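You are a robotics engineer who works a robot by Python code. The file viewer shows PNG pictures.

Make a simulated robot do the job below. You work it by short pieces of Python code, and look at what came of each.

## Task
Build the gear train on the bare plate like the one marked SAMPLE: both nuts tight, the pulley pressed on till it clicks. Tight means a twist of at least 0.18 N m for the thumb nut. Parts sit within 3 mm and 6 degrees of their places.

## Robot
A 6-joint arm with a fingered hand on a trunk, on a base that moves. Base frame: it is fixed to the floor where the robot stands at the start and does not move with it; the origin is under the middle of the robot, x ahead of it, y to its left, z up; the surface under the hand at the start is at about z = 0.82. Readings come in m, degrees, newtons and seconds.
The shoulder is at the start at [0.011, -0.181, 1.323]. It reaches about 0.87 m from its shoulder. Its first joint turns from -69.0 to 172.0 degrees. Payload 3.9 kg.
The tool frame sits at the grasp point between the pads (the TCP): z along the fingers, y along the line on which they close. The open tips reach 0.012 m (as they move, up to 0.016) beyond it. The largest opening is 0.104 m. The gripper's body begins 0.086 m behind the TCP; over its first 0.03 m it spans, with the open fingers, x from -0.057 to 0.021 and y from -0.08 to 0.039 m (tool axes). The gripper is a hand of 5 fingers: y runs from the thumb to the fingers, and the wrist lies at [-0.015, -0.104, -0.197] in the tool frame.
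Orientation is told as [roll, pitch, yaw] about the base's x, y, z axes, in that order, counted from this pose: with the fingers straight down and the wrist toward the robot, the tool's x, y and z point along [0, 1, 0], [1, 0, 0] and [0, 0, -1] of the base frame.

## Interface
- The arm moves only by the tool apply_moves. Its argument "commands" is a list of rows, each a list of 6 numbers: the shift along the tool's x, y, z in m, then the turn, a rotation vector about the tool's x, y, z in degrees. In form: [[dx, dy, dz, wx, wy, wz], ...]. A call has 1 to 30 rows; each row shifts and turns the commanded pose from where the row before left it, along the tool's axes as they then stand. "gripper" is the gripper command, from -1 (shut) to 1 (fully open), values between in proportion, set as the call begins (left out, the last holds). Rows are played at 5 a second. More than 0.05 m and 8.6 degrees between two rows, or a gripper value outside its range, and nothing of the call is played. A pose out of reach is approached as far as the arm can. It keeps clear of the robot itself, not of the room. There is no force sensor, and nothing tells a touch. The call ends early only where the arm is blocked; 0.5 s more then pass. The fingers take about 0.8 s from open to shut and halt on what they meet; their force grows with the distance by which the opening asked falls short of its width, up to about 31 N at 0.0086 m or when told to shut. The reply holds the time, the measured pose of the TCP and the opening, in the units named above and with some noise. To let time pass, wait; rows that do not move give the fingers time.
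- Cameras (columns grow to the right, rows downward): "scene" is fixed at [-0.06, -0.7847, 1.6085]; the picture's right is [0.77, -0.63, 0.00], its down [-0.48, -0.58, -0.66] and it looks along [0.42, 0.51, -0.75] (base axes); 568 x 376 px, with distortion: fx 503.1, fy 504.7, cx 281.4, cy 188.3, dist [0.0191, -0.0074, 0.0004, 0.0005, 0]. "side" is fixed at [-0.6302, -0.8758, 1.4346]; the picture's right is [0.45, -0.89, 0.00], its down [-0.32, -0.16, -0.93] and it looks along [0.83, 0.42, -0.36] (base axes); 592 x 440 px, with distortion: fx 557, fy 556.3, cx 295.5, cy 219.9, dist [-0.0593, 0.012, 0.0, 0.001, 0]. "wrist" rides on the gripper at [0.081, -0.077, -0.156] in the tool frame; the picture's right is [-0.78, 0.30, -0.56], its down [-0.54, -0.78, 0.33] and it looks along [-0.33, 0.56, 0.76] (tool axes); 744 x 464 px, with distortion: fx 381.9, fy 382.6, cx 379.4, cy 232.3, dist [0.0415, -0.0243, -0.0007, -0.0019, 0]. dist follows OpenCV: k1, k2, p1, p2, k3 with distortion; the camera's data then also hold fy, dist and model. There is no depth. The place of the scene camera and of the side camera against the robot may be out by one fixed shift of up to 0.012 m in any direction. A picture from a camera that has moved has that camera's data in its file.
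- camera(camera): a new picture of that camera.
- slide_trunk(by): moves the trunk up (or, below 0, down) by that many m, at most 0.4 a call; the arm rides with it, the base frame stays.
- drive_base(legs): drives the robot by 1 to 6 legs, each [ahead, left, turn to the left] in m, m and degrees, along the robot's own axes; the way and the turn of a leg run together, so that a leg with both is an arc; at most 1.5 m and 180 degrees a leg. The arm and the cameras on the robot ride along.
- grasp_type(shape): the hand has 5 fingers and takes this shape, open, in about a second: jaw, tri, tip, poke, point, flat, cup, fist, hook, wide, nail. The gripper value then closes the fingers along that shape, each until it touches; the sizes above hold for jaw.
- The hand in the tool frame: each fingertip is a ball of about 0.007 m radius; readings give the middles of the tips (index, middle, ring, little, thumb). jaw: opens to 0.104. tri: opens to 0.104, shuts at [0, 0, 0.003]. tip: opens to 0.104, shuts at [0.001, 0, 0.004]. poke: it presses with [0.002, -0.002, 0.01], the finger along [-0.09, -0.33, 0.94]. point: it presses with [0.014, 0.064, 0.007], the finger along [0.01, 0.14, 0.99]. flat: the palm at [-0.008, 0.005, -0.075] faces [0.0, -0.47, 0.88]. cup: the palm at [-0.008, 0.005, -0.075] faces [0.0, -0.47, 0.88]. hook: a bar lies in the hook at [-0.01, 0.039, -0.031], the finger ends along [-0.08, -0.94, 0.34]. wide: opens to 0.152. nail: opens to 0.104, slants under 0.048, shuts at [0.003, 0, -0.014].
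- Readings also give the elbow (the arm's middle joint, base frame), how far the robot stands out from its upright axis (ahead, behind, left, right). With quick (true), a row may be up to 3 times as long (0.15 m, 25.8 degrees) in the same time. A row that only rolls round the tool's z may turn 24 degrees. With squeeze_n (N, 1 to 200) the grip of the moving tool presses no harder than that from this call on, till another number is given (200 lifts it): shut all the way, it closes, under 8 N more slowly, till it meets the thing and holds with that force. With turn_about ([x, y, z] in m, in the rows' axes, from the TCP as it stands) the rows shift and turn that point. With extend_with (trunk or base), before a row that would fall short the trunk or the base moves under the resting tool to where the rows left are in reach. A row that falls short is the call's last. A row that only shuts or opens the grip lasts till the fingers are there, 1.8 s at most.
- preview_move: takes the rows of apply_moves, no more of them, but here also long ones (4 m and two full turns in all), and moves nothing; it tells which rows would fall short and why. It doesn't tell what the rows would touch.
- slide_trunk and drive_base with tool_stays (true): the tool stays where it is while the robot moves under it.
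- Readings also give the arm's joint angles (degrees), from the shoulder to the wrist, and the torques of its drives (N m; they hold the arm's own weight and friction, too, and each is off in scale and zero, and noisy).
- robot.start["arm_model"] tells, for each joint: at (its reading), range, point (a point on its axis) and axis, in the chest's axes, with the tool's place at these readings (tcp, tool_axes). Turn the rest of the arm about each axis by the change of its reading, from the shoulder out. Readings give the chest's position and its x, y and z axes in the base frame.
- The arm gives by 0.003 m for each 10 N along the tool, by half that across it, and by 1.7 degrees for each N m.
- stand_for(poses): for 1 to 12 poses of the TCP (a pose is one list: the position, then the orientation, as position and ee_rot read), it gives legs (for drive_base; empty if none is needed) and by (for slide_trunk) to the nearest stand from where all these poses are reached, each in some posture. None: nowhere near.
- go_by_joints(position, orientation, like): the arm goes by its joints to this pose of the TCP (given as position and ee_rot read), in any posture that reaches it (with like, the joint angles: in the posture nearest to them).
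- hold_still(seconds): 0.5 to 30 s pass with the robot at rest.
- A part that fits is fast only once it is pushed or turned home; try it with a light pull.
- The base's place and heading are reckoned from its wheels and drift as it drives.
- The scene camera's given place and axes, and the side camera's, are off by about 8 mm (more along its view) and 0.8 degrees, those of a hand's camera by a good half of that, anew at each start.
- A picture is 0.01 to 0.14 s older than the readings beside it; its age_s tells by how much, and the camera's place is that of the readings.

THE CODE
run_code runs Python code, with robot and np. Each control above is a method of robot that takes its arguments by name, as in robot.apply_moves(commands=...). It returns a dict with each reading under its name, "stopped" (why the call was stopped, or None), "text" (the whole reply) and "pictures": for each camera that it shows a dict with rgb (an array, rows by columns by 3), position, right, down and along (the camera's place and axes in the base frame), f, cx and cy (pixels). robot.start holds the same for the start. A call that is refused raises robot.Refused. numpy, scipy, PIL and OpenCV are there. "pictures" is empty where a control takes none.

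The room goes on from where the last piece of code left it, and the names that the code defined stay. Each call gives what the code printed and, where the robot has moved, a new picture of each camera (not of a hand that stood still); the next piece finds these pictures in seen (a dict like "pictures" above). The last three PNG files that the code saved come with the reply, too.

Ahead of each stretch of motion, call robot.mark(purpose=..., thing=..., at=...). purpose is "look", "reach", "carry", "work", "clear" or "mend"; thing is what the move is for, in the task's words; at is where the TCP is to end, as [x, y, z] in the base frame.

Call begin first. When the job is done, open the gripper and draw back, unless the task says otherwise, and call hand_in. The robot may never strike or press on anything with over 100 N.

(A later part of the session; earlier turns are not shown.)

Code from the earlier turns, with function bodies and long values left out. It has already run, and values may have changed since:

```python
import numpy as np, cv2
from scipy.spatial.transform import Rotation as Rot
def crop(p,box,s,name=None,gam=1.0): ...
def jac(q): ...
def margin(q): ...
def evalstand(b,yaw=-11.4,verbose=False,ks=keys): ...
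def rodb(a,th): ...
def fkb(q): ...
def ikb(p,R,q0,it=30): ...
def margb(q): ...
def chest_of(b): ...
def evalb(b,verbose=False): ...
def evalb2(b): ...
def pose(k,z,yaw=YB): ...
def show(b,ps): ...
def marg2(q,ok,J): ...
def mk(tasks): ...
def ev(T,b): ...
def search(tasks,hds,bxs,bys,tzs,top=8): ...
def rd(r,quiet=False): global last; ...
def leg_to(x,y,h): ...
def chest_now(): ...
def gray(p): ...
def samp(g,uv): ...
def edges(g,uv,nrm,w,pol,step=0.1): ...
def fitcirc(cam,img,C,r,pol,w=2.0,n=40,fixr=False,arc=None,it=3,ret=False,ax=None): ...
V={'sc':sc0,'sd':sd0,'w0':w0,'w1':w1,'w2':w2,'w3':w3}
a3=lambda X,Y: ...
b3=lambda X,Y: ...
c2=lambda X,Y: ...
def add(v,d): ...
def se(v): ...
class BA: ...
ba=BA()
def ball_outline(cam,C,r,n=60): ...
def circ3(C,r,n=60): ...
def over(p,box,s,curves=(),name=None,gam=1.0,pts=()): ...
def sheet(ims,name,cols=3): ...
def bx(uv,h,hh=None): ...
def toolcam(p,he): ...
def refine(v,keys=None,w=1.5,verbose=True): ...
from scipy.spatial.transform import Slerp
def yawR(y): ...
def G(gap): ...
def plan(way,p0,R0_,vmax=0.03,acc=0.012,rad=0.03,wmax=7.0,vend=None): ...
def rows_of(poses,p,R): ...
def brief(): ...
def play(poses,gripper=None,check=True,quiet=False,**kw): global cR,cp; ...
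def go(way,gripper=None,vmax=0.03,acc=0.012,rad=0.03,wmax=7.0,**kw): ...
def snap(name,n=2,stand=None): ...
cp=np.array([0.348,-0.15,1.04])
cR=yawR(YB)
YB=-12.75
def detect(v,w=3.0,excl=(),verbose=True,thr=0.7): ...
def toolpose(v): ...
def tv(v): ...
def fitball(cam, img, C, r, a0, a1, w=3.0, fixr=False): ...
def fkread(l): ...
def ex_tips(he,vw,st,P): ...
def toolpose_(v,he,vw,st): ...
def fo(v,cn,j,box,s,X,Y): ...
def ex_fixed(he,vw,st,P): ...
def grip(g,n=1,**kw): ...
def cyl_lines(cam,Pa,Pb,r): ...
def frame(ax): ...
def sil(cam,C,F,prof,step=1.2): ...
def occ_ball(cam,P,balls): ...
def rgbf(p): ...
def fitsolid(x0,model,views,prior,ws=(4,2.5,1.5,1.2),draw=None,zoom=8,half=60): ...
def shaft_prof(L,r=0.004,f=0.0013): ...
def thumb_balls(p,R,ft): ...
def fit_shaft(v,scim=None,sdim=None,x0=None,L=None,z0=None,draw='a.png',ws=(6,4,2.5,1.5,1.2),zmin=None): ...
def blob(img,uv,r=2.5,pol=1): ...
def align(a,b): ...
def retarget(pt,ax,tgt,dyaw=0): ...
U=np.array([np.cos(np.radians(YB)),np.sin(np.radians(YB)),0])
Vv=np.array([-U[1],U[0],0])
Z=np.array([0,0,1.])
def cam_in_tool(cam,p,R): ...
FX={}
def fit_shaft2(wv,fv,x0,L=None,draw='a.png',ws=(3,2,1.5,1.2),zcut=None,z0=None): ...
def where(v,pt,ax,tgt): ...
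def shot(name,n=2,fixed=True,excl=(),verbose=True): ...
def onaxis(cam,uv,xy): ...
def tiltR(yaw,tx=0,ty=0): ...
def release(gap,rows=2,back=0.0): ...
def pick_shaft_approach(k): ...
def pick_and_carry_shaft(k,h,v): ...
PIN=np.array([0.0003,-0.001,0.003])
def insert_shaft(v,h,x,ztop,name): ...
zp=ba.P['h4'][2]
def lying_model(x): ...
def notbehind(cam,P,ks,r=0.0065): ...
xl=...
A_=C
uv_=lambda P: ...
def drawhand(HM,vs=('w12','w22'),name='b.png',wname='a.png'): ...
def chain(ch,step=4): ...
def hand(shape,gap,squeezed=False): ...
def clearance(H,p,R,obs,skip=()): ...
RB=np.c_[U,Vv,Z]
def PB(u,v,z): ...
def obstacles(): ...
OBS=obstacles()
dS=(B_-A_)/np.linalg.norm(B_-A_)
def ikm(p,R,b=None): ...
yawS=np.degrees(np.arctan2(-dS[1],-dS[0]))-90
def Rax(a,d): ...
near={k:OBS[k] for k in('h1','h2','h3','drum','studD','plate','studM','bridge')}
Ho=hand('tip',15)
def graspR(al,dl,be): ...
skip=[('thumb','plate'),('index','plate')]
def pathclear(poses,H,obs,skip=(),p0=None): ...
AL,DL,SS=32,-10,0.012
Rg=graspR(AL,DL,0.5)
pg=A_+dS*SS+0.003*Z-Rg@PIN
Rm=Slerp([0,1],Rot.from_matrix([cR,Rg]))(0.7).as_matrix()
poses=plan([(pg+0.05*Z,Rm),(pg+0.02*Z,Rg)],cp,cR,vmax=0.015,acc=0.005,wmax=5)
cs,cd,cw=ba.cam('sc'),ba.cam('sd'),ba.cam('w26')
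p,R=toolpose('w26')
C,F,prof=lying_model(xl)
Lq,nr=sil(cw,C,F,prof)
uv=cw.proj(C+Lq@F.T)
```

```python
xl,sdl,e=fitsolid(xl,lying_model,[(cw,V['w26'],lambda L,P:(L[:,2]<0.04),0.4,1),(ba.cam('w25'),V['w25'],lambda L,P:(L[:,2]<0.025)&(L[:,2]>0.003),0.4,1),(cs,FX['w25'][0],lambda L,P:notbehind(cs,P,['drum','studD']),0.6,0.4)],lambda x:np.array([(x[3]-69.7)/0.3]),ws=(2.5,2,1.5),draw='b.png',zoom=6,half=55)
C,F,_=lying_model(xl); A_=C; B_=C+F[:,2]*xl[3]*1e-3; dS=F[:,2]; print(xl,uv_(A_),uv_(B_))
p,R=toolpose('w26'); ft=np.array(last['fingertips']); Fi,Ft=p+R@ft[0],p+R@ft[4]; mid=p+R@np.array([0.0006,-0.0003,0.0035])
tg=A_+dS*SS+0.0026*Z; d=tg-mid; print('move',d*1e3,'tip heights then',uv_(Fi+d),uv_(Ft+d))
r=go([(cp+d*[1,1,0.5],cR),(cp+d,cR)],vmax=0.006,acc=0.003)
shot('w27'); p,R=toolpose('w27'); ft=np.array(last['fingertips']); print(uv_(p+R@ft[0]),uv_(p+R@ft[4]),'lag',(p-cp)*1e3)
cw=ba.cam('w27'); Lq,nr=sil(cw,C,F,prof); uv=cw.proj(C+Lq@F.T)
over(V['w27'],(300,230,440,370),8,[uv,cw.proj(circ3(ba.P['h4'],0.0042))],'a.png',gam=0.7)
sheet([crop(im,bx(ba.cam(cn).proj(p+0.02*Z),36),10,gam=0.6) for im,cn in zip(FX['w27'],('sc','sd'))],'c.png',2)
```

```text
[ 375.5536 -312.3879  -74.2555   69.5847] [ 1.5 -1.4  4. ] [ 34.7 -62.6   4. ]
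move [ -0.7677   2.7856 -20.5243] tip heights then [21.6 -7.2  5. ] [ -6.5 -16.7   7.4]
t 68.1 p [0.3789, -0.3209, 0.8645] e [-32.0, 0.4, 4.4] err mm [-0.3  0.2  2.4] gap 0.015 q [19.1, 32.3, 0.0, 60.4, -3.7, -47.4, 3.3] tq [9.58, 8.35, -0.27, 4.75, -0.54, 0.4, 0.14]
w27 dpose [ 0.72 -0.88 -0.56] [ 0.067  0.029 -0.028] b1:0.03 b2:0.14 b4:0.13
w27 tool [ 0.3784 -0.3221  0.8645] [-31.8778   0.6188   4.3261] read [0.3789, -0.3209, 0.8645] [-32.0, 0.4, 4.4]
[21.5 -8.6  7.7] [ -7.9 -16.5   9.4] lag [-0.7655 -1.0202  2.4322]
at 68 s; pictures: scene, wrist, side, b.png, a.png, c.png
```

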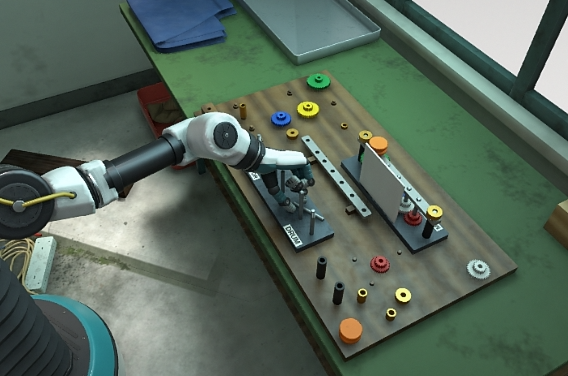

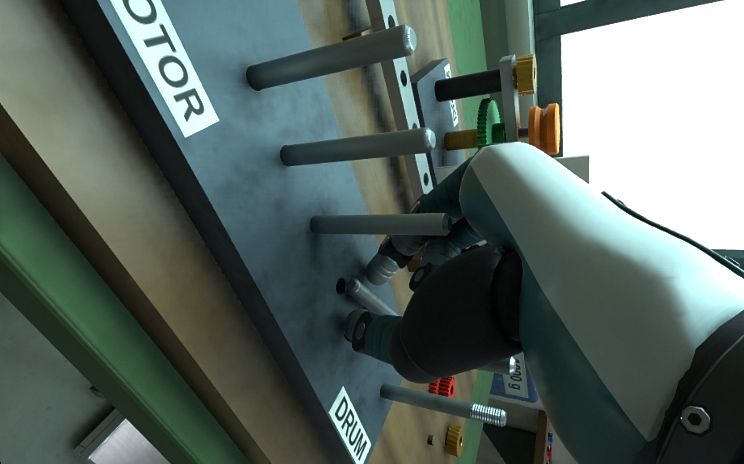

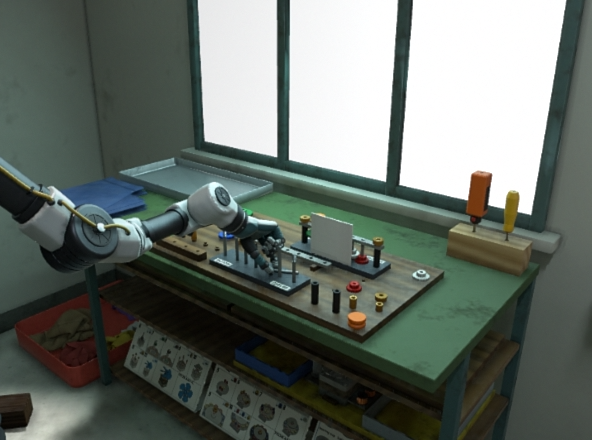

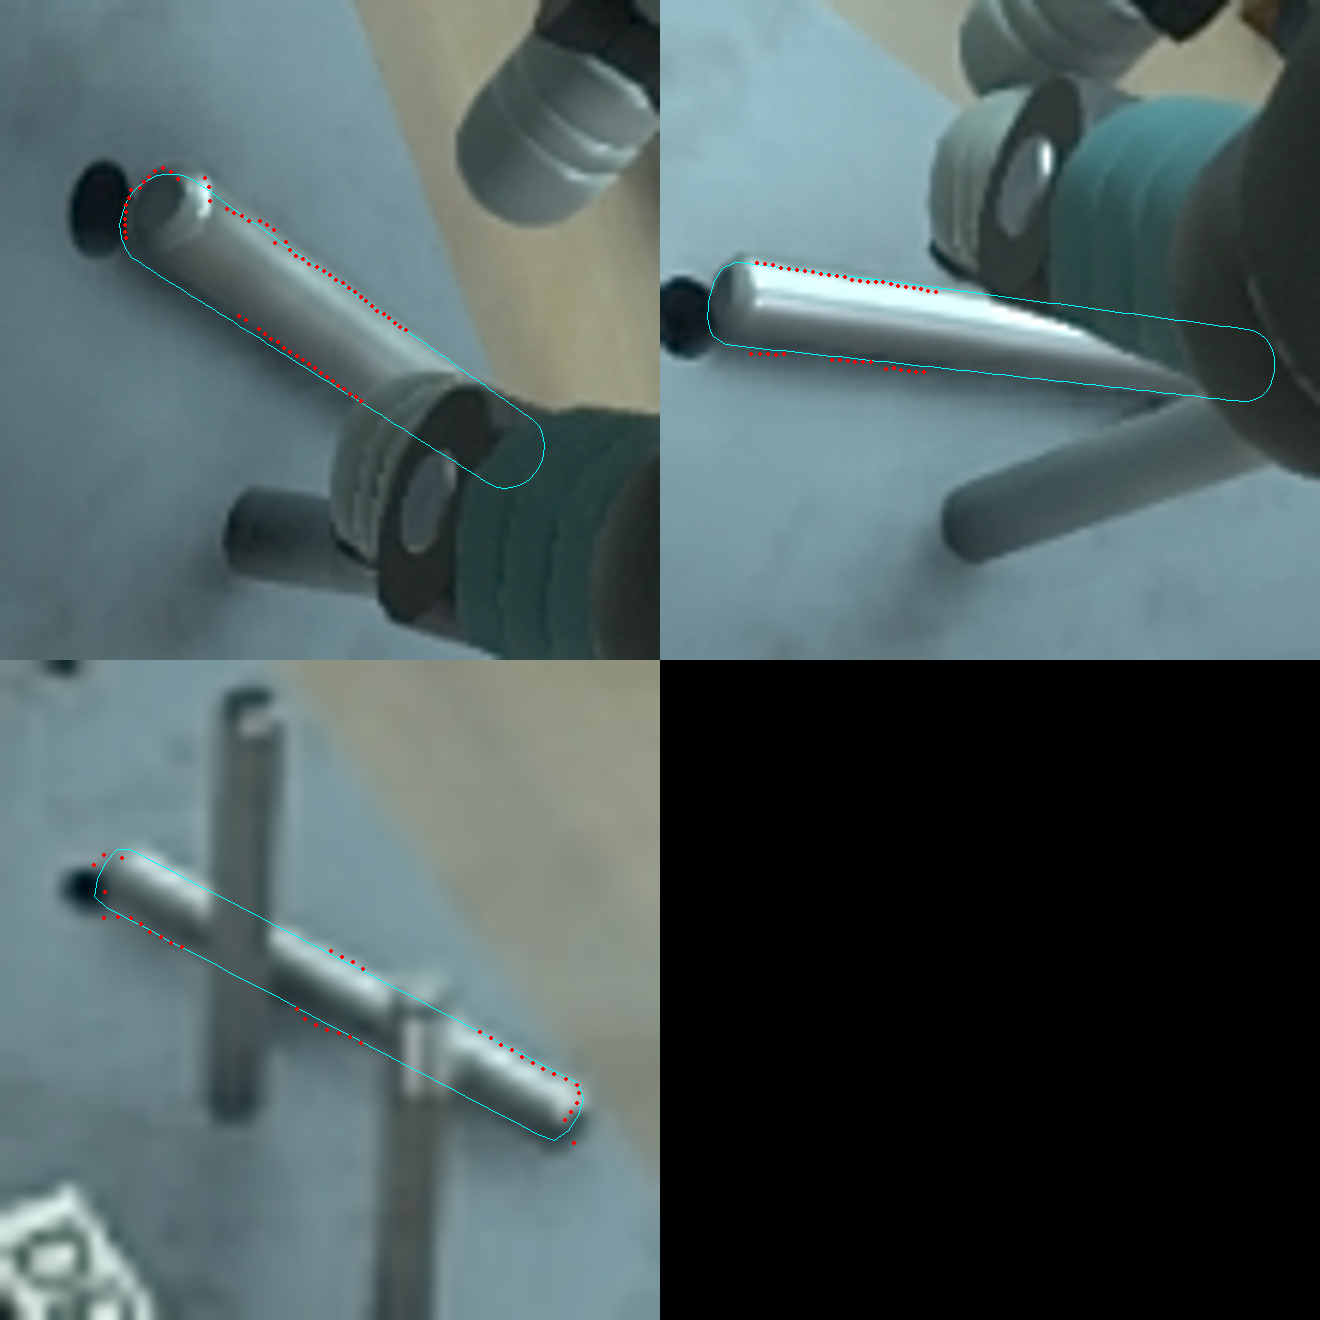

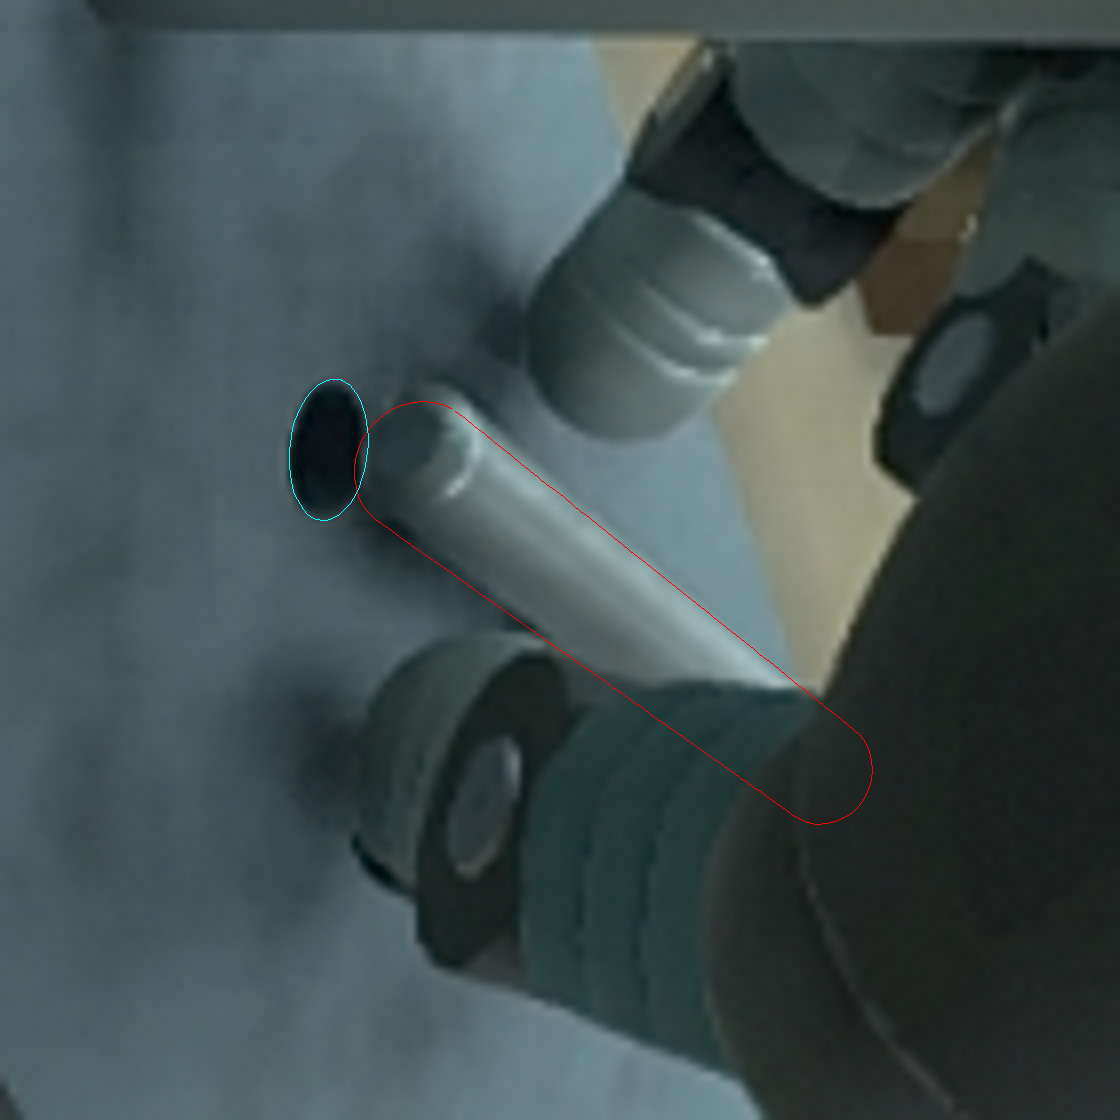

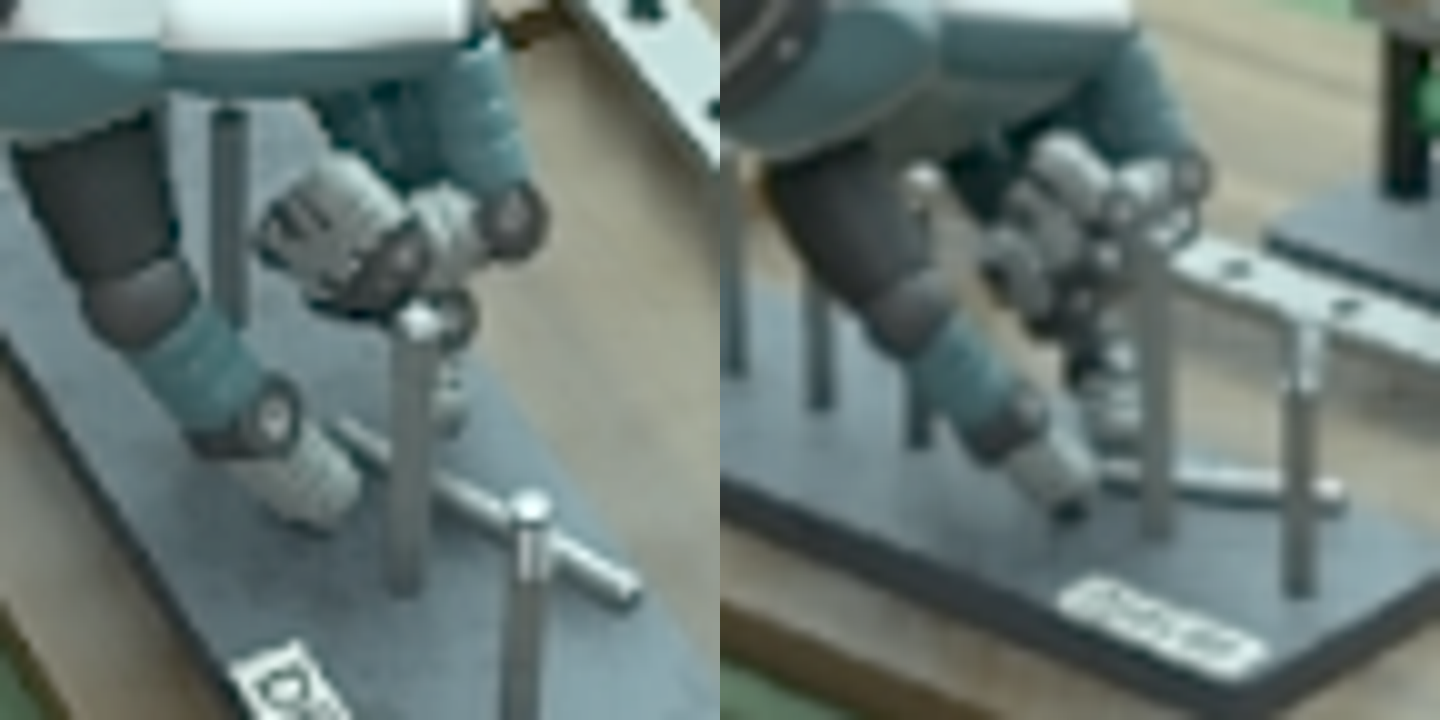

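```python
r=play([(cp+0.0013*Z+0.0012*U,cR)],check=False,quiet=True)
r=grip(-1,squeeze_n=5)
if last['finger_gap']>0.011: r=grip(-1)
shot('w28',fixed=False); p,R=toolpose('w28'); ft=np.array(last['fingertips']); print(uv_(p+R@ft[0]),uv_(p+R@ft[4]),'lag',(p-cp)*1e3)
c=toolcam(V['w28'],ba.he); cw=ba.cam('w28'); uv=cw.proj(C+Lq@F.T)
over(V['w28'],(300,230,440,370),8,[uv,ball_outline(c,ft[0],0.0063),ball_outline(c,ft[4],0.0077)],'a.png',gam=0.6)
```

```text
t 69.8 p [0.3803, -0.3208, 0.8636] e [-31.9, 0.4, 4.5] err mm [-0.   0.6  0.2] gap 0.0001 q [19.7, 32.2, 0.0, 59.8, -3.7, -47.2, 3.0] tq [9.16, 9.41, 0.54, 4.62, -0.38, 0.08, 0.08]
tips [0.0027, 0.0058, 0.0053] [-0.0088, -0.0043, -0.0474] [0.0003, -0.0102, 0.0032] None
w28 dpose [ 0.06 -0.56  0.52] [-0.074 -0.028 -0.072] b1:0.09 b2:0.11 b3:0.06 b4:0.10
w28 tool [ 0.3814 -0.3219  0.8651] [-31.9088   0.4444   4.3677] read [0.3803, -0.3208, 0.8636] [-31.9, 0.4, 4.5]
[14.9 -8.2  6.2] [ -0.1 -13.8   9.4] lag [ 1.0072 -0.5072  1.6875]
at 70 s; pictures: scene, wrist, side, a.png
```

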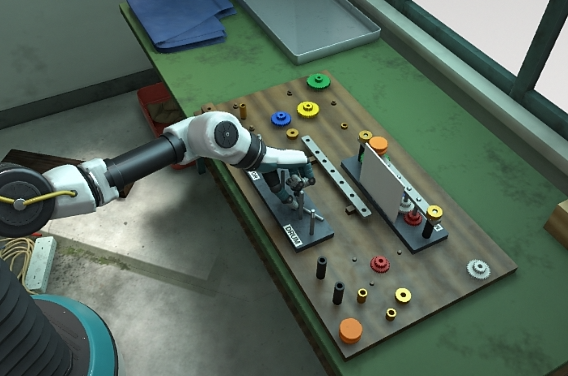

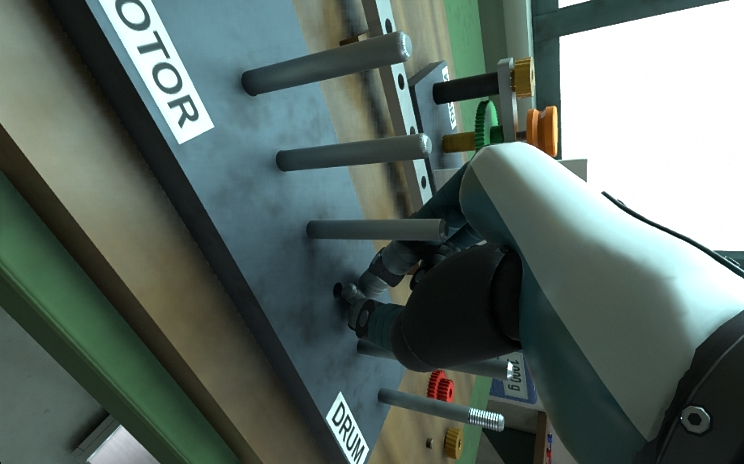

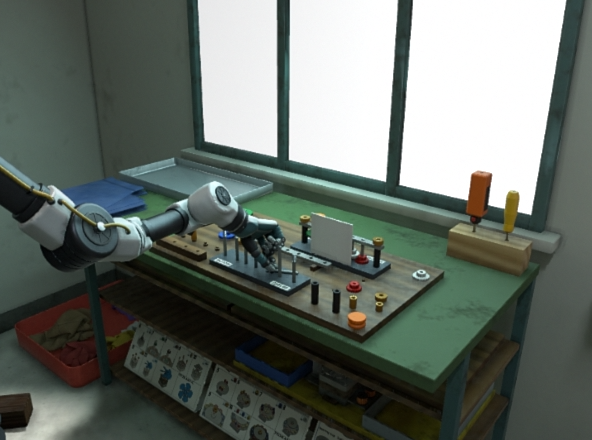

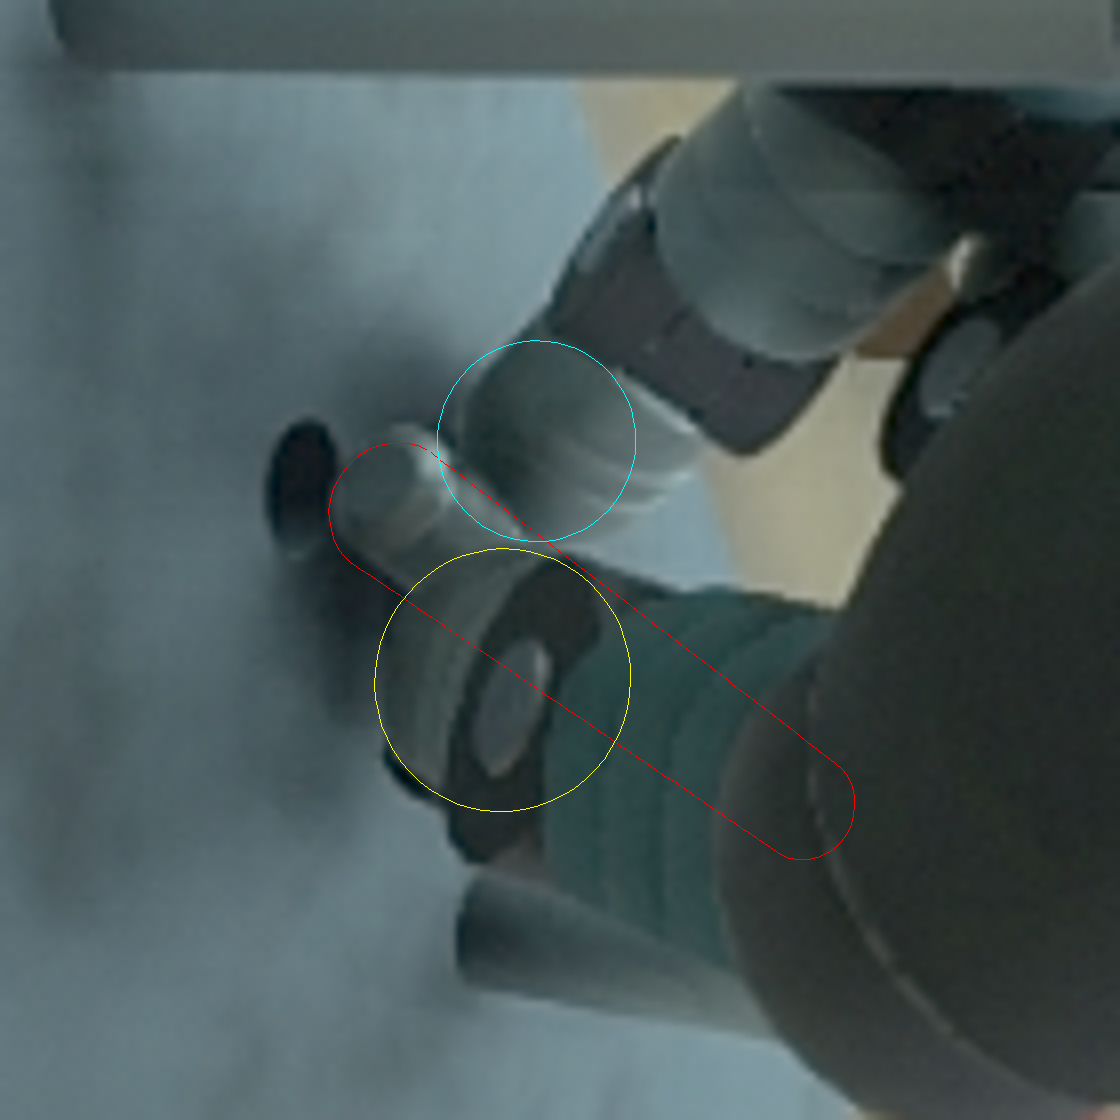

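```python
r=go([(cp+0.009*Z,cR)],vmax=0.004,acc=0.003)
shot('w29'); p,R=toolpose('w29'); ft=np.array(last['fingertips']); print(ft[[0,4]],uv_(p+R@ft[0]),uv_(p+R@ft[4]),'lag',(p-cp)*1e3)
c=toolcam(V['w29'],ba.he); cw=ba.cam('w29'); uv=cw.proj(C+Lq@F.T)
over(V['w29'],(300,230,440,370),8,[uv,ball_outline(c,ft[0],0.0063),ball_outline(c,ft[4],0.0077)],'a.png',gam=0.6)
sheet([crop(im,bx(ba.cam(cn).proj(p+0.01*Z),36),10,gam=0.6) for im,cn in zip(FX['w29'],('sc','sd'))],'c.png',2)
```

```text
t 70.9 p [0.3788, -0.3219, 0.8718] e [-31.8, 0.5, 4.4] err mm [-1.5 -0.5 -0.6] gap 0.0001 q [19.1, 32.8, 0.0, 61.8, -2.8, -48.8, 2.8] tq [10.26, 11.57, 0.16, 6.69, -0.98, 0.45, 0.01]
w29 dpose [-0.96 -1.    0.74] [-0.058 -0.065 -0.001] b1:0.08 b2:0.10 b3:0.16 b4:0.16 nutB:0.02
w29 tool [ 0.3798 -0.3226  0.8717] [-31.7969   0.6025   4.3291] read [0.3788, -0.3219, 0.8718] [-31.8, 0.5, 4.4]
[[ 0.0019  0.0012  0.0021]
 [-0.001  -0.0066  0.0028]] [ 8.9 -9.6 16. ] [  2.2 -14.6  17. ] lag [-0.515  -1.1861 -0.7177]
at 72 s; pictures: scene, wrist, side, a.png, c.png
```

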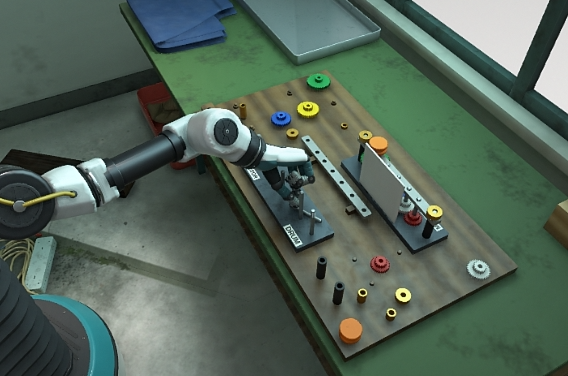

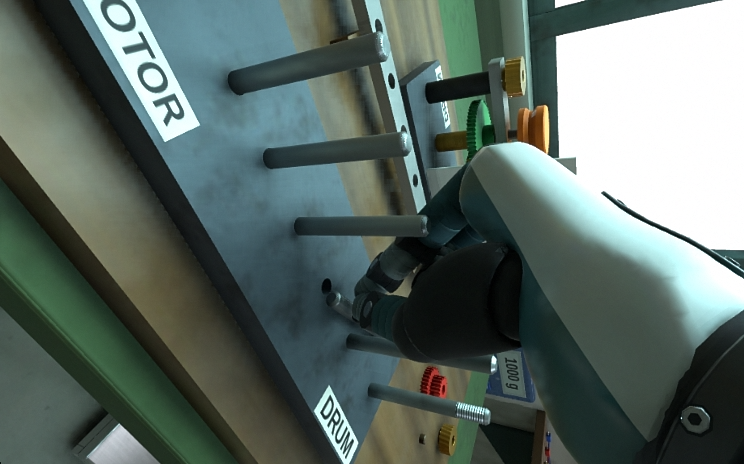

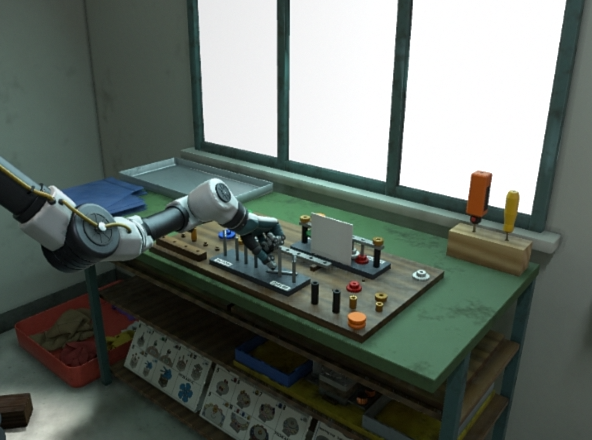

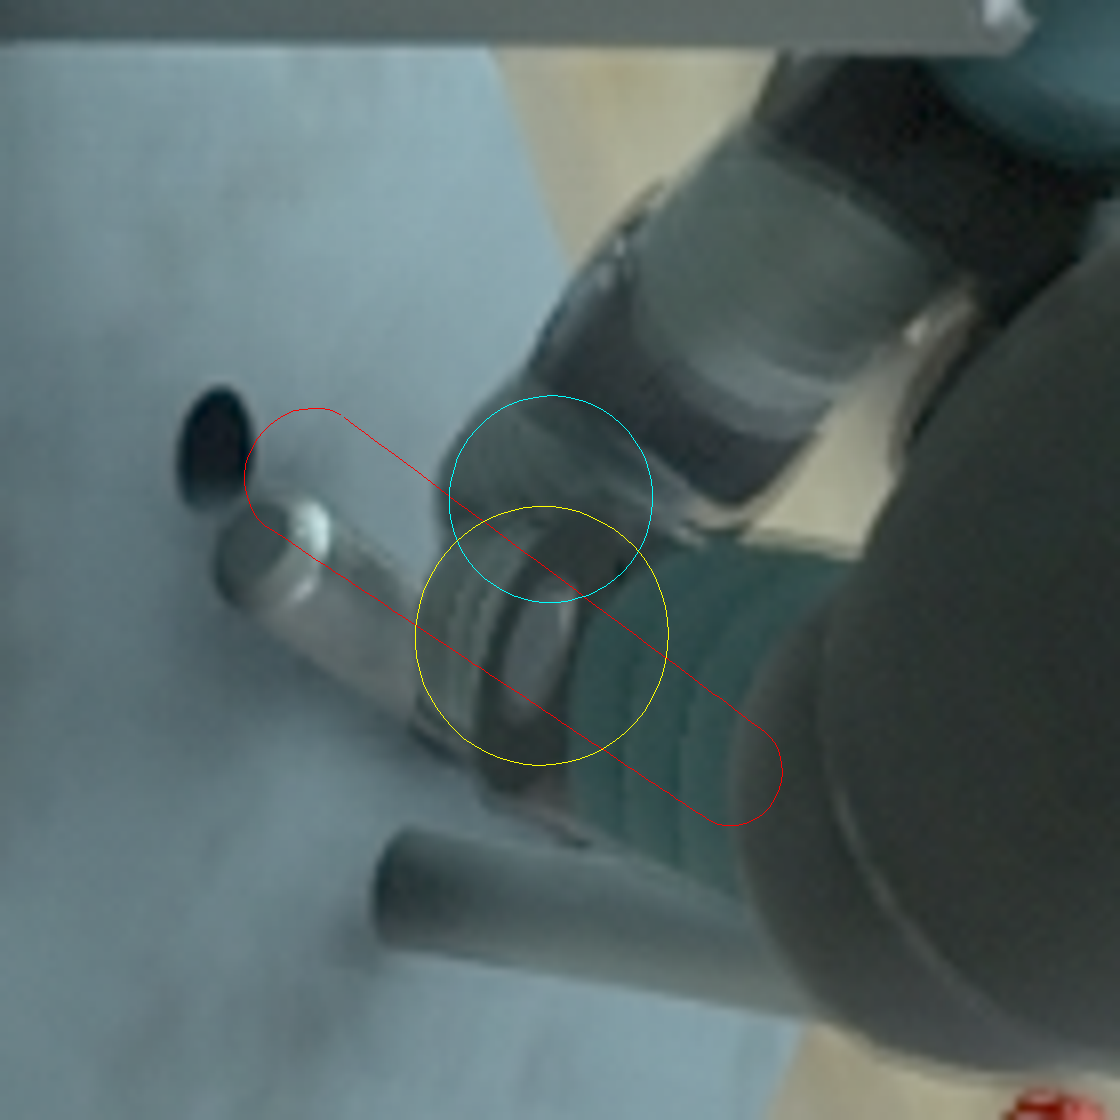

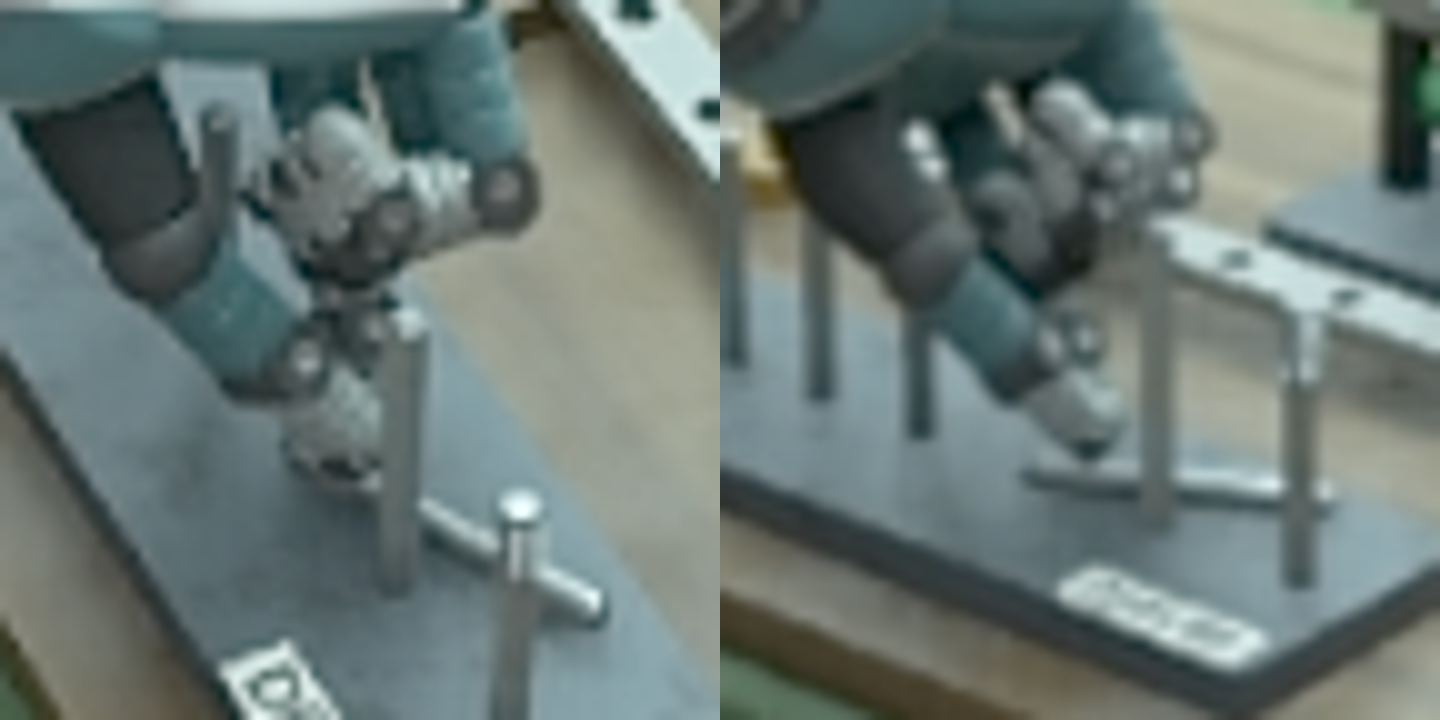

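```python
shot('w30',3); print(np.abs(V['w30']['rgbf']-V['w29']['rgbf'])[250:340,320:420].mean())
cs,cd,cw=ba.cam('sc'),ba.cam('sd'),ba.cam('w30')
A0_=cw.onz(np.array([300+262/8,230+555/8]),zp+0.004); B0_=cs.onz(np.array([319.5,221.0]),zp+0.004); d=B0_-A0_; print(uv_(A0_),uv_(B0_),np.linalg.norm(d))
xl=np.r_[A0_[:2]*1e3,np.degrees(np.arctan2(d[1],d[0])),69.7]
xl,sdl,e=fitsolid(xl,lying_model,[(cw,V['w30'],lambda L,P:(L[:,2]<0.012),0.8,1),(cs,FX['w30'][0],lambda L,P:notbehind(cs,P,['drum','studD'])&(L[:,2]>0.03),0.6,0.4),(cd,FX['w30'][1],lambda L,P:notbehind(cd,P,['drum','studD']),0.8,0.4)],lambda x:np.array([(x[3]-69.7)/0.2]),ws=(2.5,2,1.5),draw='a.png',zoom=6,half=55)
C,F,_=lying_model(xl); A_=C; B_=C+F[:,2]*xl[3]*1e-3; dS=F[:,2]; print(xl,uv_(A_),uv_(B_))
print('board edge',uv_(ba.P['bdNL']),uv_(ba.P['bdNR']),'bench edge',uv_(cs.onz(np.array([317.,350.]),0.822)),uv_(cs.onz(np.array([200.,147.]),0.822)))
OBS['board']=('box',PB(135,20,-22),RB,np.array([195,340,8])*1e-3); OBS['bench']=('box',PB(230,20,-50),RB,np.array([305,800,20])*1e-3)
def leanR(psi,lean): return yawR(YB+psi)@Rax([0,1,0],lean)
Ho=hand('tip',22)
for psi in (-90,-100,-110,-120):
  for lean in (25,35,45,55):
    R=leanR(psi,lean); out=[]
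    for P in (A_+0.006*dS+0.0045*Z,PB(-52,-8,4)):
        p=P-R@PIN; cl=clearance(Ho,p,R,OBS,skip)[0]; m,q=ikm(p,R); out.append('%.1f %s %s'%cl+' ik %d '%m+str(np.round(q)))
    print(psi,lean,' | '.join(out))
for psi in (-60,-40,-20,0,15):
  for lean in (-35,-45):
    R=leanR(psi,lean); out=[]
    for h in (0.047,0.075):
        p=PB(0,0,0)+h*Z-R@PIN; cl=clearance(Ho,p,R,OBS)[0]; m,q=ikm(p,R); out.append('%.1f %s %s'%cl+' ik %d '%m+str(np.round(q)))
    print(psi,lean,' | '.join(out))
```

```text
w30 dpose [-1.29 -1.    1.  ] [-0.027 -0.07   0.029] b1:0.12 b2:0.12 b3:0.01 b4:0.06 nutB:0.01
w30 tool [ 0.3796 -0.3226  0.8719] [-31.7718   0.5917   4.3618] read [0.3788, -0.3219, 0.8718] [-31.8, 0.5, 4.4]
7.3308024
[-3.7 -4.7  4. ] [ 27.  -64.2   4. ] 0.06695480726509419
[ 369.7636 -313.3248  -75.095    69.7148] [-4.  -3.6  4. ] [ 28.4 -65.4   4. ]
board edge [-67.  359.2 -15.7] [ -61.6 -302.4  -15.9] bench edge [ -91.6 -265.9  -30.9] [-91.3 259.4 -30.9]
-90 25 -5.6 index drum ik 42 [ 27.  26.  49. -21. -72. 124.] | 10.6 thumb board ik 34 [ 14.  27.  67. -17. -80. 126.]
-90 35 -3.4 index drum ik 37 [ 20.  26.  55. -25. -67. 134.] | 10.5 thumb board ik 35 [  9.  27.  71. -23. -73. 136.]
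-90 45 -2.4 index drum ik 25 [ 15.  26.  57. -33. -60. 147.] | 10.4 thumb board ik 23 [  4.  26.  71. -31. -66. 148.]
-90 55 -1.6 ring plate ik 9 [ 12.  25.  54. -44. -54. 163.] | 10.3 thumb board ik 8 [  2.  25.  68. -42. -59. 163.]
-100 25 -1.1 index drum ik 35 [ 34.  24.  39. -24. -75. 132.] | 10.6 thumb board ik 30 [ 20.  25.  60. -20. -85. 132.]
-100 35 0.3 index drum ik 30 [ 27.  24.  46. -29. -72. 142.] | 10.5 thumb board ik 29 [ 15.  24.  64. -26. -80. 142.]
-100 45 0.9 index drum ik 18 [ 22.  23.  49. -37. -67. 153.] | 10.4 thumb board ik 18 [ 11.  23.  65. -34. -73. 153.]
-100 55 1.2 ring plate ik 4 [ 19.  22.  47. -47. -62. 168.] | 10.3 thumb board ik 5 [  8.  21.  62. -45. -68. 166.]
-110 25 -6.4 thumb h3 ik 16 [ 45.  23.  21. -28. -75. 142.] | 10.6 thumb board ik 26 [ 26.  23.  52. -22. -89. 140.]
-110 35 -2.4 thumb h3 ik 21 [ 35.  22.  34. -33. -75. 150.] | 10.5 thumb board ik 23 [ 21.  22.  56. -28. -85. 148.]
-110 45 0.7 thumb h3 ik 11 [ 30.  21.  37. -40. -71. 161.] | 10.4 thumb board ik 13 [ 17.  20.  57. -37. -80. 159.]
-110 55 2.5 thumb h3 ik -2 [ 28.  20.  35. -50. -68. 174.] | 10.3 thumb board ik 1 [ 15.  19.  54. -46. -75. 171.]
-120 25 -9.9 thumb h3 ik -50 [ 50.  22.  14. -28. -78. 149.] | 10.6 thumb board ik 24 [ 34.  22.  41. -23. -91. 147.]
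-120 35 -9.2 thumb h3 ik -50 [ 52.  20.   4. -39. -70. 164.] | 10.5 thumb board ik 16 [ 28.  20.  46. -30. -88. 156.]
-120 45 -5.5 thumb h3 ik 0 [ 44.  19.  13. -45. -71. 173.] | 10.4 thumb board ik 6 [ 25.  19.  46. -38. -84. 165.]
-120 55 -3.5 thumb h3 ik -15 [ 43.  18.   8. -55. -68. 187.] | 10.3 thumb board ik -4 [ 23.  17.  43. -47. -81. 177.]
-60 -35 -3.0 thumb h3 ik -50 [ 58.  22.   8. -32. -82.  63.] | 14.0 index drum ik -50 [ 61.  22.   9. -33. -84.  62.]
-60 -45 -5.2 thumb h3 ik -50 [ 57.  20.   9. -35. -88.  57.] | 13.8 index drum ik -50 [ 59.  21.  10. -36. -90.  55.]
-40 -35 2.4 thumb h3 ik -50 [ 57.  22.   7. -39. -69.  55.] | 19.6 index drum ik -50 [ 59.  22.   7. -39. -72.  53.]
-40 -45 -1.4 thumb h3 ik -50 [ 55.  20.   9. -42. -75.  50.] | 19.4 index drum ik -50 [ 57.  20.  10. -43. -77.  48.]
-20 -35 11.5 thumb h3 ik 33 [ 39.  24.  37. -31. -68.  35.] | 25.8 index drum ik 40 [ 38.  25.  44. -29. -73.  32.]
-20 -45 7.9 thumb h3 ik 15 [ 48.  21.  18. -46. -65.  40.] | 24.9 thumb h3 ik 27 [ 44.  22.  30. -42. -71.  34.]
0 -35 21.2 thumb h3 ik 50 [ 25.  27.  58. -20. -62.  18.] | 30.4 thumb drum ik 48 [ 25.  29.  64. -17. -67.  16.]
0 -45 16.5 middle h3 ik 46 [ 28.  24.  52. -33. -61.  20.] | 30.4 thumb h3 ik 48 [ 27.  25.  58. -31. -65.  16.]
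15 -35 16.6 index h3 ik 54 [ 18.  32.  68.  -8. -55.   6.] | 26.2 thumb drum ik 54 [ 17.  34.  73.  -6. -60.   5.]
15 -45 14.3 index h3 ik 50 [ 18.  28.  65. -23. -54.   8.] | 26.3 thumb drum ik 52 [ 18.  29.  70. -20. -58.   5.]
at 72 s; pictures: a.png
```

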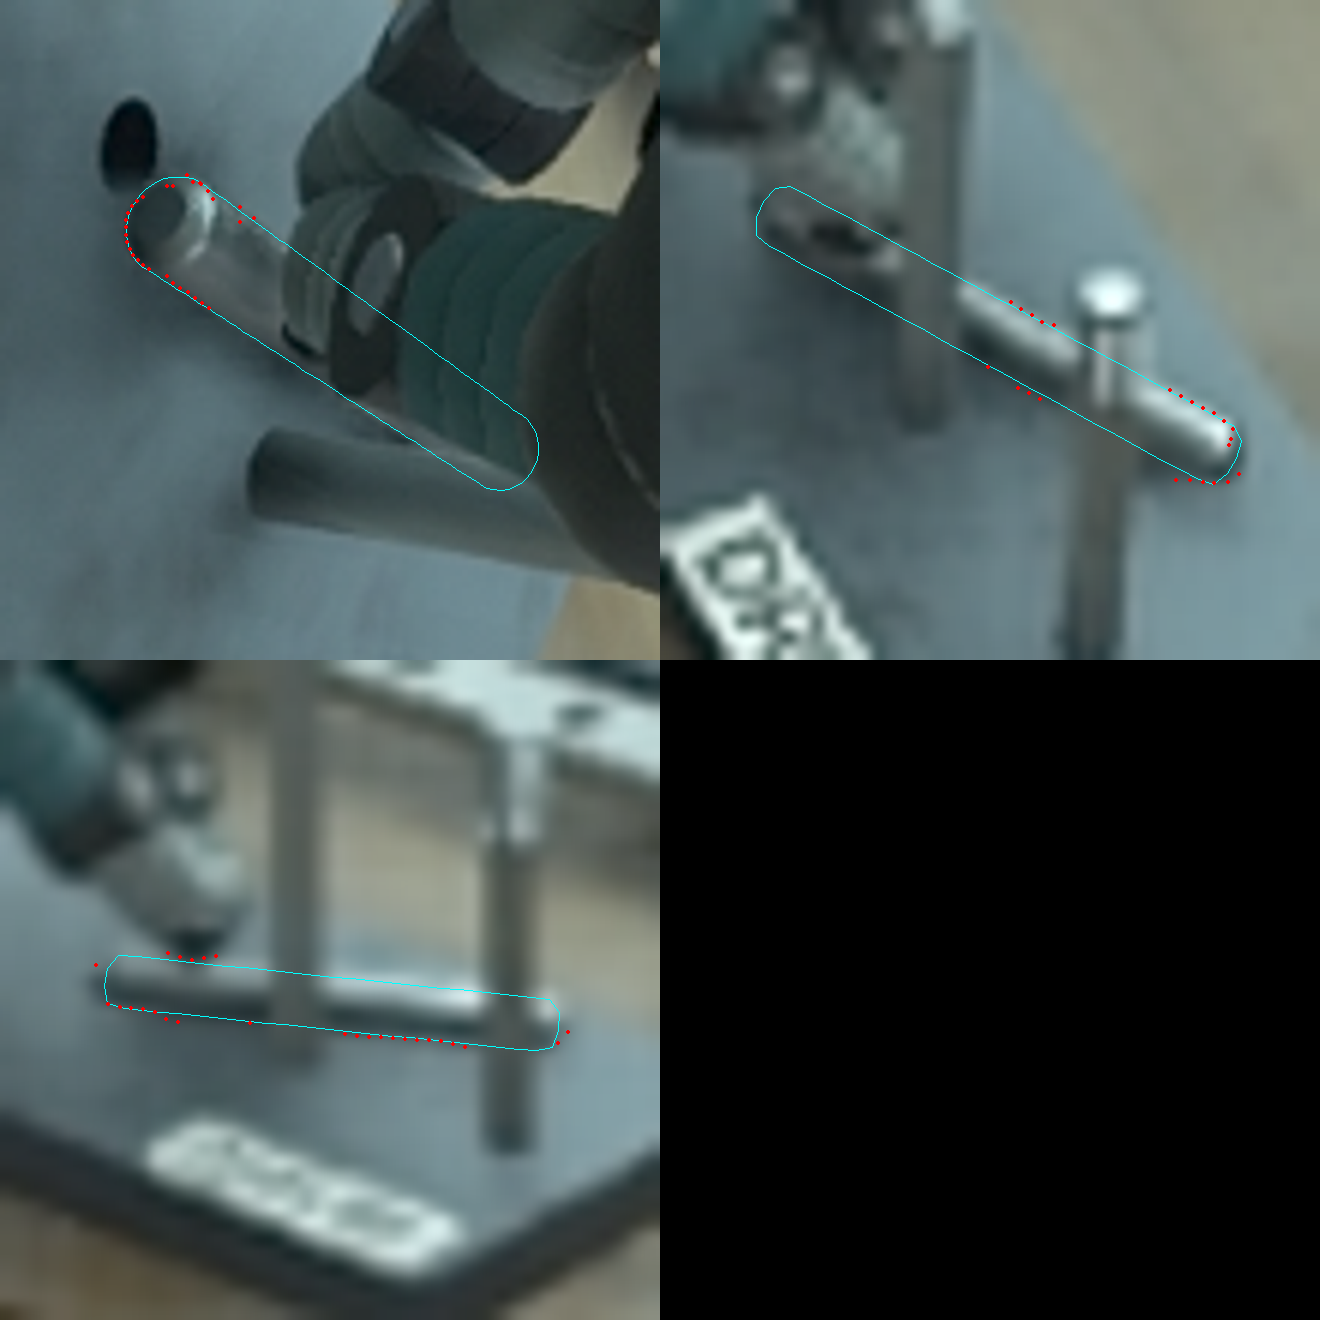

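```python
Hs=hand('tip',5); IDX=np.array([0.001,0.0085,0.004])
best=[]
for psi in (-85,-92,-100,-108):
  for lean in (35,42,48):
    for be in (0,6):
        R=Rax(yawR(YB+psi)[:,0],be)@leanR(psi,lean)
        cl=min(clearance(Hs,PB(*P,8)-R@IDX,R,OBS,skip)[0] for P in((12,-4),(4,-8),(-10,-9),(-22,-16)))
        m,q=ikm(PB(12,-4,8)-R@IDX,R); th=(R@(np.array([0,-0.0095,0.003])-IDX))[2]*1e3+8
        print(psi,lean,be,'%.1f %s %s'%cl,'ik %d'%m,'thumb z %.1f'%th)
```

```text
-85 35 0 -2.1 thumb h3 ik 41 thumb z 8.2
-85 35 6 -1.6 index drum ik 42 thumb z 10.1
-85 42 0 -0.1 thumb h3 ik 32 thumb z 8.1
-85 42 6 0.0 index drum ik 33 thumb z 10.0
-85 48 0 1.1 thumb h3 ik 23 thumb z 7.9
-85 48 6 0.2 ring plate ik 25 thumb z 9.8
-92 35 0 -6.5 thumb h3 ik 35 thumb z 8.2
-92 35 6 -4.2 thumb h3 ik 37 thumb z 10.1
-92 42 0 -4.2 thumb h3 ik 27 thumb z 8.1
-92 42 6 -2.2 thumb h3 ik 28 thumb z 10.0
-92 48 0 -2.9 thumb h3 ik 18 thumb z 7.9
-92 48 6 -1.2 thumb h3 ik 20 thumb z 9.8
-100 35 0 -12.0 thumb h3 ik 29 thumb z 8.2
-100 35 6 -9.3 thumb h3 ik 30 thumb z 10.1
-100 42 0 -9.5 thumb h3 ik 21 thumb z 8.1
-100 42 6 -7.1 thumb h3 ik 22 thumb z 10.0
-100 48 0 -7.7 thumb h3 ik 13 thumb z 7.9
-100 48 6 -5.9 thumb h3 ik 14 thumb z 9.8
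-108 35 0 -11.1 thumb h3 ik 21 thumb z 8.2
-108 35 6 -13.5 thumb h3 ik 23 thumb z 10.1
-108 42 0 -12.7 thumb h3 ik 13 thumb z 8.1
-108 42 6 -12.3 thumb h3 ik 15 thumb z 10.0
-108 48 0 -13.2 thumb h3 ik 6 thumb z 7.9
-108 48 6 -10.6 thumb h3 ik 8 thumb z 9.8
at 72 s; pictures: none, as the robot has not moved
```

```python
Hs=hand('tip',2); IDX=np.array([0.001,0.007,0.004]); best=[]
nS=np.cross(Z,dS); loc={k:OBS[k] for k in('h3','drum','plate','board','h2','studD')}
for s in (0.004,0.007,0.01):
 st=A_+s*dS+0.0112*nS+0.004*Z
 for psi in (-75,-80,-85,-90,-95,-100):
  for lean in (40,45,50,55):
    for be in (2,6,10,15):
        R=Rax(yawR(YB+psi)[:,0],be)@leanR(psi,lean)
        cl=min(clearance(Hs,P-R@IDX,R,loc,skip)[0] for P in(st,st-0.012*U-0.002*Vv))
        best.append((cl,s,psi,lean,be,uv_(st)))
best.sort(key=lambda b:-b[0][0])
for b_ in best[:14]:
    cl,s,psi,lean,be,st=b_; R=Rax(yawR(YB+psi)[:,0],be)@leanR(psi,lean); m,q=ikm(PB(*st)-R@IDX,R); print('%.1f %s %s'%cl,s,psi,lean,be,st,'ik %d'%m,'thumb z %.1f'%((R@(np.array([0,-0.008,0.003])-IDX))[2]*1e3+8))
```

```text
3.6 ring plate 0.004 -80 45 2 [ 7.8 -2.   8. ] ik 31 thumb z 8.5
3.6 ring plate 0.004 -85 45 2 [ 7.8 -2.   8. ] ik 28 thumb z 8.5
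3.5 index drum 0.007 -85 45 2 [ 9.2 -4.6  8. ] ik 28 thumb z 8.5
3.4 index drum 0.01 -90 45 2 [10.6 -7.3  8. ] ik 25 thumb z 8.5
3.2 ring plate 0.007 -95 40 15 [ 9.2 -4.6  8. ] ik 29 thumb z 12.0
3.1 index drum 0.004 -85 40 6 [ 7.8 -2.   8. ] ik 36 thumb z 9.7
3.1 index drum 0.004 -90 40 15 [ 7.8 -2.   8. ] ik 33 thumb z 12.0
2.9 thumb h3 0.004 -90 40 10 [ 7.8 -2.   8. ] ik 33 thumb z 10.7
2.8 thumb h3 0.004 -85 40 2 [ 7.8 -2.   8. ] ik 35 thumb z 8.6
2.7 thumb h3 0.007 -90 40 6 [ 9.2 -4.6  8. ] ik 32 thumb z 9.7
2.6 thumb h3 0.004 -95 40 15 [ 7.8 -2.   8. ] ik 29 thumb z 12.0
2.5 thumb h3 0.01 -100 40 15 [10.6 -7.3  8. ] ik 25 thumb z 12.0
2.4 thumb h3 0.007 -90 45 2 [ 9.2 -4.6  8. ] ik 25 thumb z 8.5
2.4 ring plate 0.004 -85 45 6 [ 7.8 -2.   8. ] ik 29 thumb z 9.6
at 72 s; pictures: none, as the robot has not moved
```

```python
Rw=Rax(yawR(YB-85)[:,0],2)@leanR(-85,45); st=A_+0.006*dS+0.0112*nS+0.004*Z; pw=st-Rw@IDX
sl=Slerp([0,1],Rot.from_matrix([cR,Rw])); Rr=lambda t:sl(t).as_matrix()
way=[(cp+0.045*Z,cR),(PB(0,-5,92),Rr(0.35)),(PB(0,0,88),Rr(0.8)),(pw+0.05*Z,Rw),(pw+0.02*Z,Rw)]
poses=plan(way,cp,cR,vmax=0.025,acc=0.008,wmax=8,rad=0.03)
pc=pathclear(poses,hand('tip',3),OBS,skip); print(len(poses),['%.0f %s %s'%c for c in pc])
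print([int(ikm(*p_)[0]) for p_ in poses])
assert min(pc)[0]>2.5
robot.mark(purpose='mend',thing='shaft',at=list(map(float,pw)))
r=play(poses,gripper=G(0.0035),squeeze_n=200)
shot('w31'); p,R=toolpose('w31'); ft=np.array(last['fingertips']); print(ft,uv_(p+R@ft[0]),uv_(p+R@ft[4]))
cw=ba.cam('w31'); Lq,nr=sil(cw,C,F,prof); uv=cw.proj(C+Lq@F.T)
over(V['w31'],(230,180,480,420),5,[uv,cw.proj(circ3(ba.P['h4'],0.0042))],'a.png',gam=0.7)
sheet([crop(im,bx(ba.cam(cn).proj(p+0.01*Z),45),8,gam=0.6) for im,cn in zip(FX['w31'],('sc','sd'))],'b.png',2)
```

```text
21 ['11 little drum', '14 thumb drum', '14 thumb drum', '15 thumb drum', '17 thumb drum', '19 thumb drum', '21 thumb drum', '24 thumb drum', '25 index drum', '26 index drum', '25 index drum', '25 index drum', '25 index drum', '25 index drum', '24 index drum', '20 index drum', '14 middle drum', '9 index drum', '4 index drum', '4 index drum', '4 index drum']
[55, 56, 58, 58, 58, 58, 57, 56, 55, 55, 54, 53, 52, 51, 50, 50, 47, 39, 33, 31, 31]
t 76.5 p [0.3794, -0.31, 0.8822] e [44.9, 1.8, -97.7] err mm [-0.2 -1.1 -1.1] gap 0.0047 q [14.0, 27.9, 0.0, 63.1, -27.2, -59.9, 141.0] tq [9.59, 10.14, -0.09, 6.77, -1.18, 0.11, -0.12]
w31 dpose [ 1.57 -0.81  0.22] [-0.128 -0.129 -0.15 ] b1:0.09 b2:0.13 b3:0.13 b4:0.04 b5:0.20 b6:0.31 studD:0.75 drum:1.23 sp3:0.98 nutB:0.51
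w31 tool [ 0.3794 -0.3103  0.8825] [ 45.1216   1.6671 -97.7803] read [0.3794, -0.31, 0.8822] [44.9, 1.8, -97.7]
[[ 0.0003  0.0089  0.0041]
 [-0.0088 -0.0043 -0.0464]
 [-0.0248 -0.0071 -0.056 ]
 [-0.0374 -0.0091 -0.0614]
 [ 0.0006 -0.009   0.0031]] [ 8.7 -7.1 26.6] [ 6.6 10.7 28.1]
at 76 s; pictures: scene, wrist, side, a.png, b.png
```

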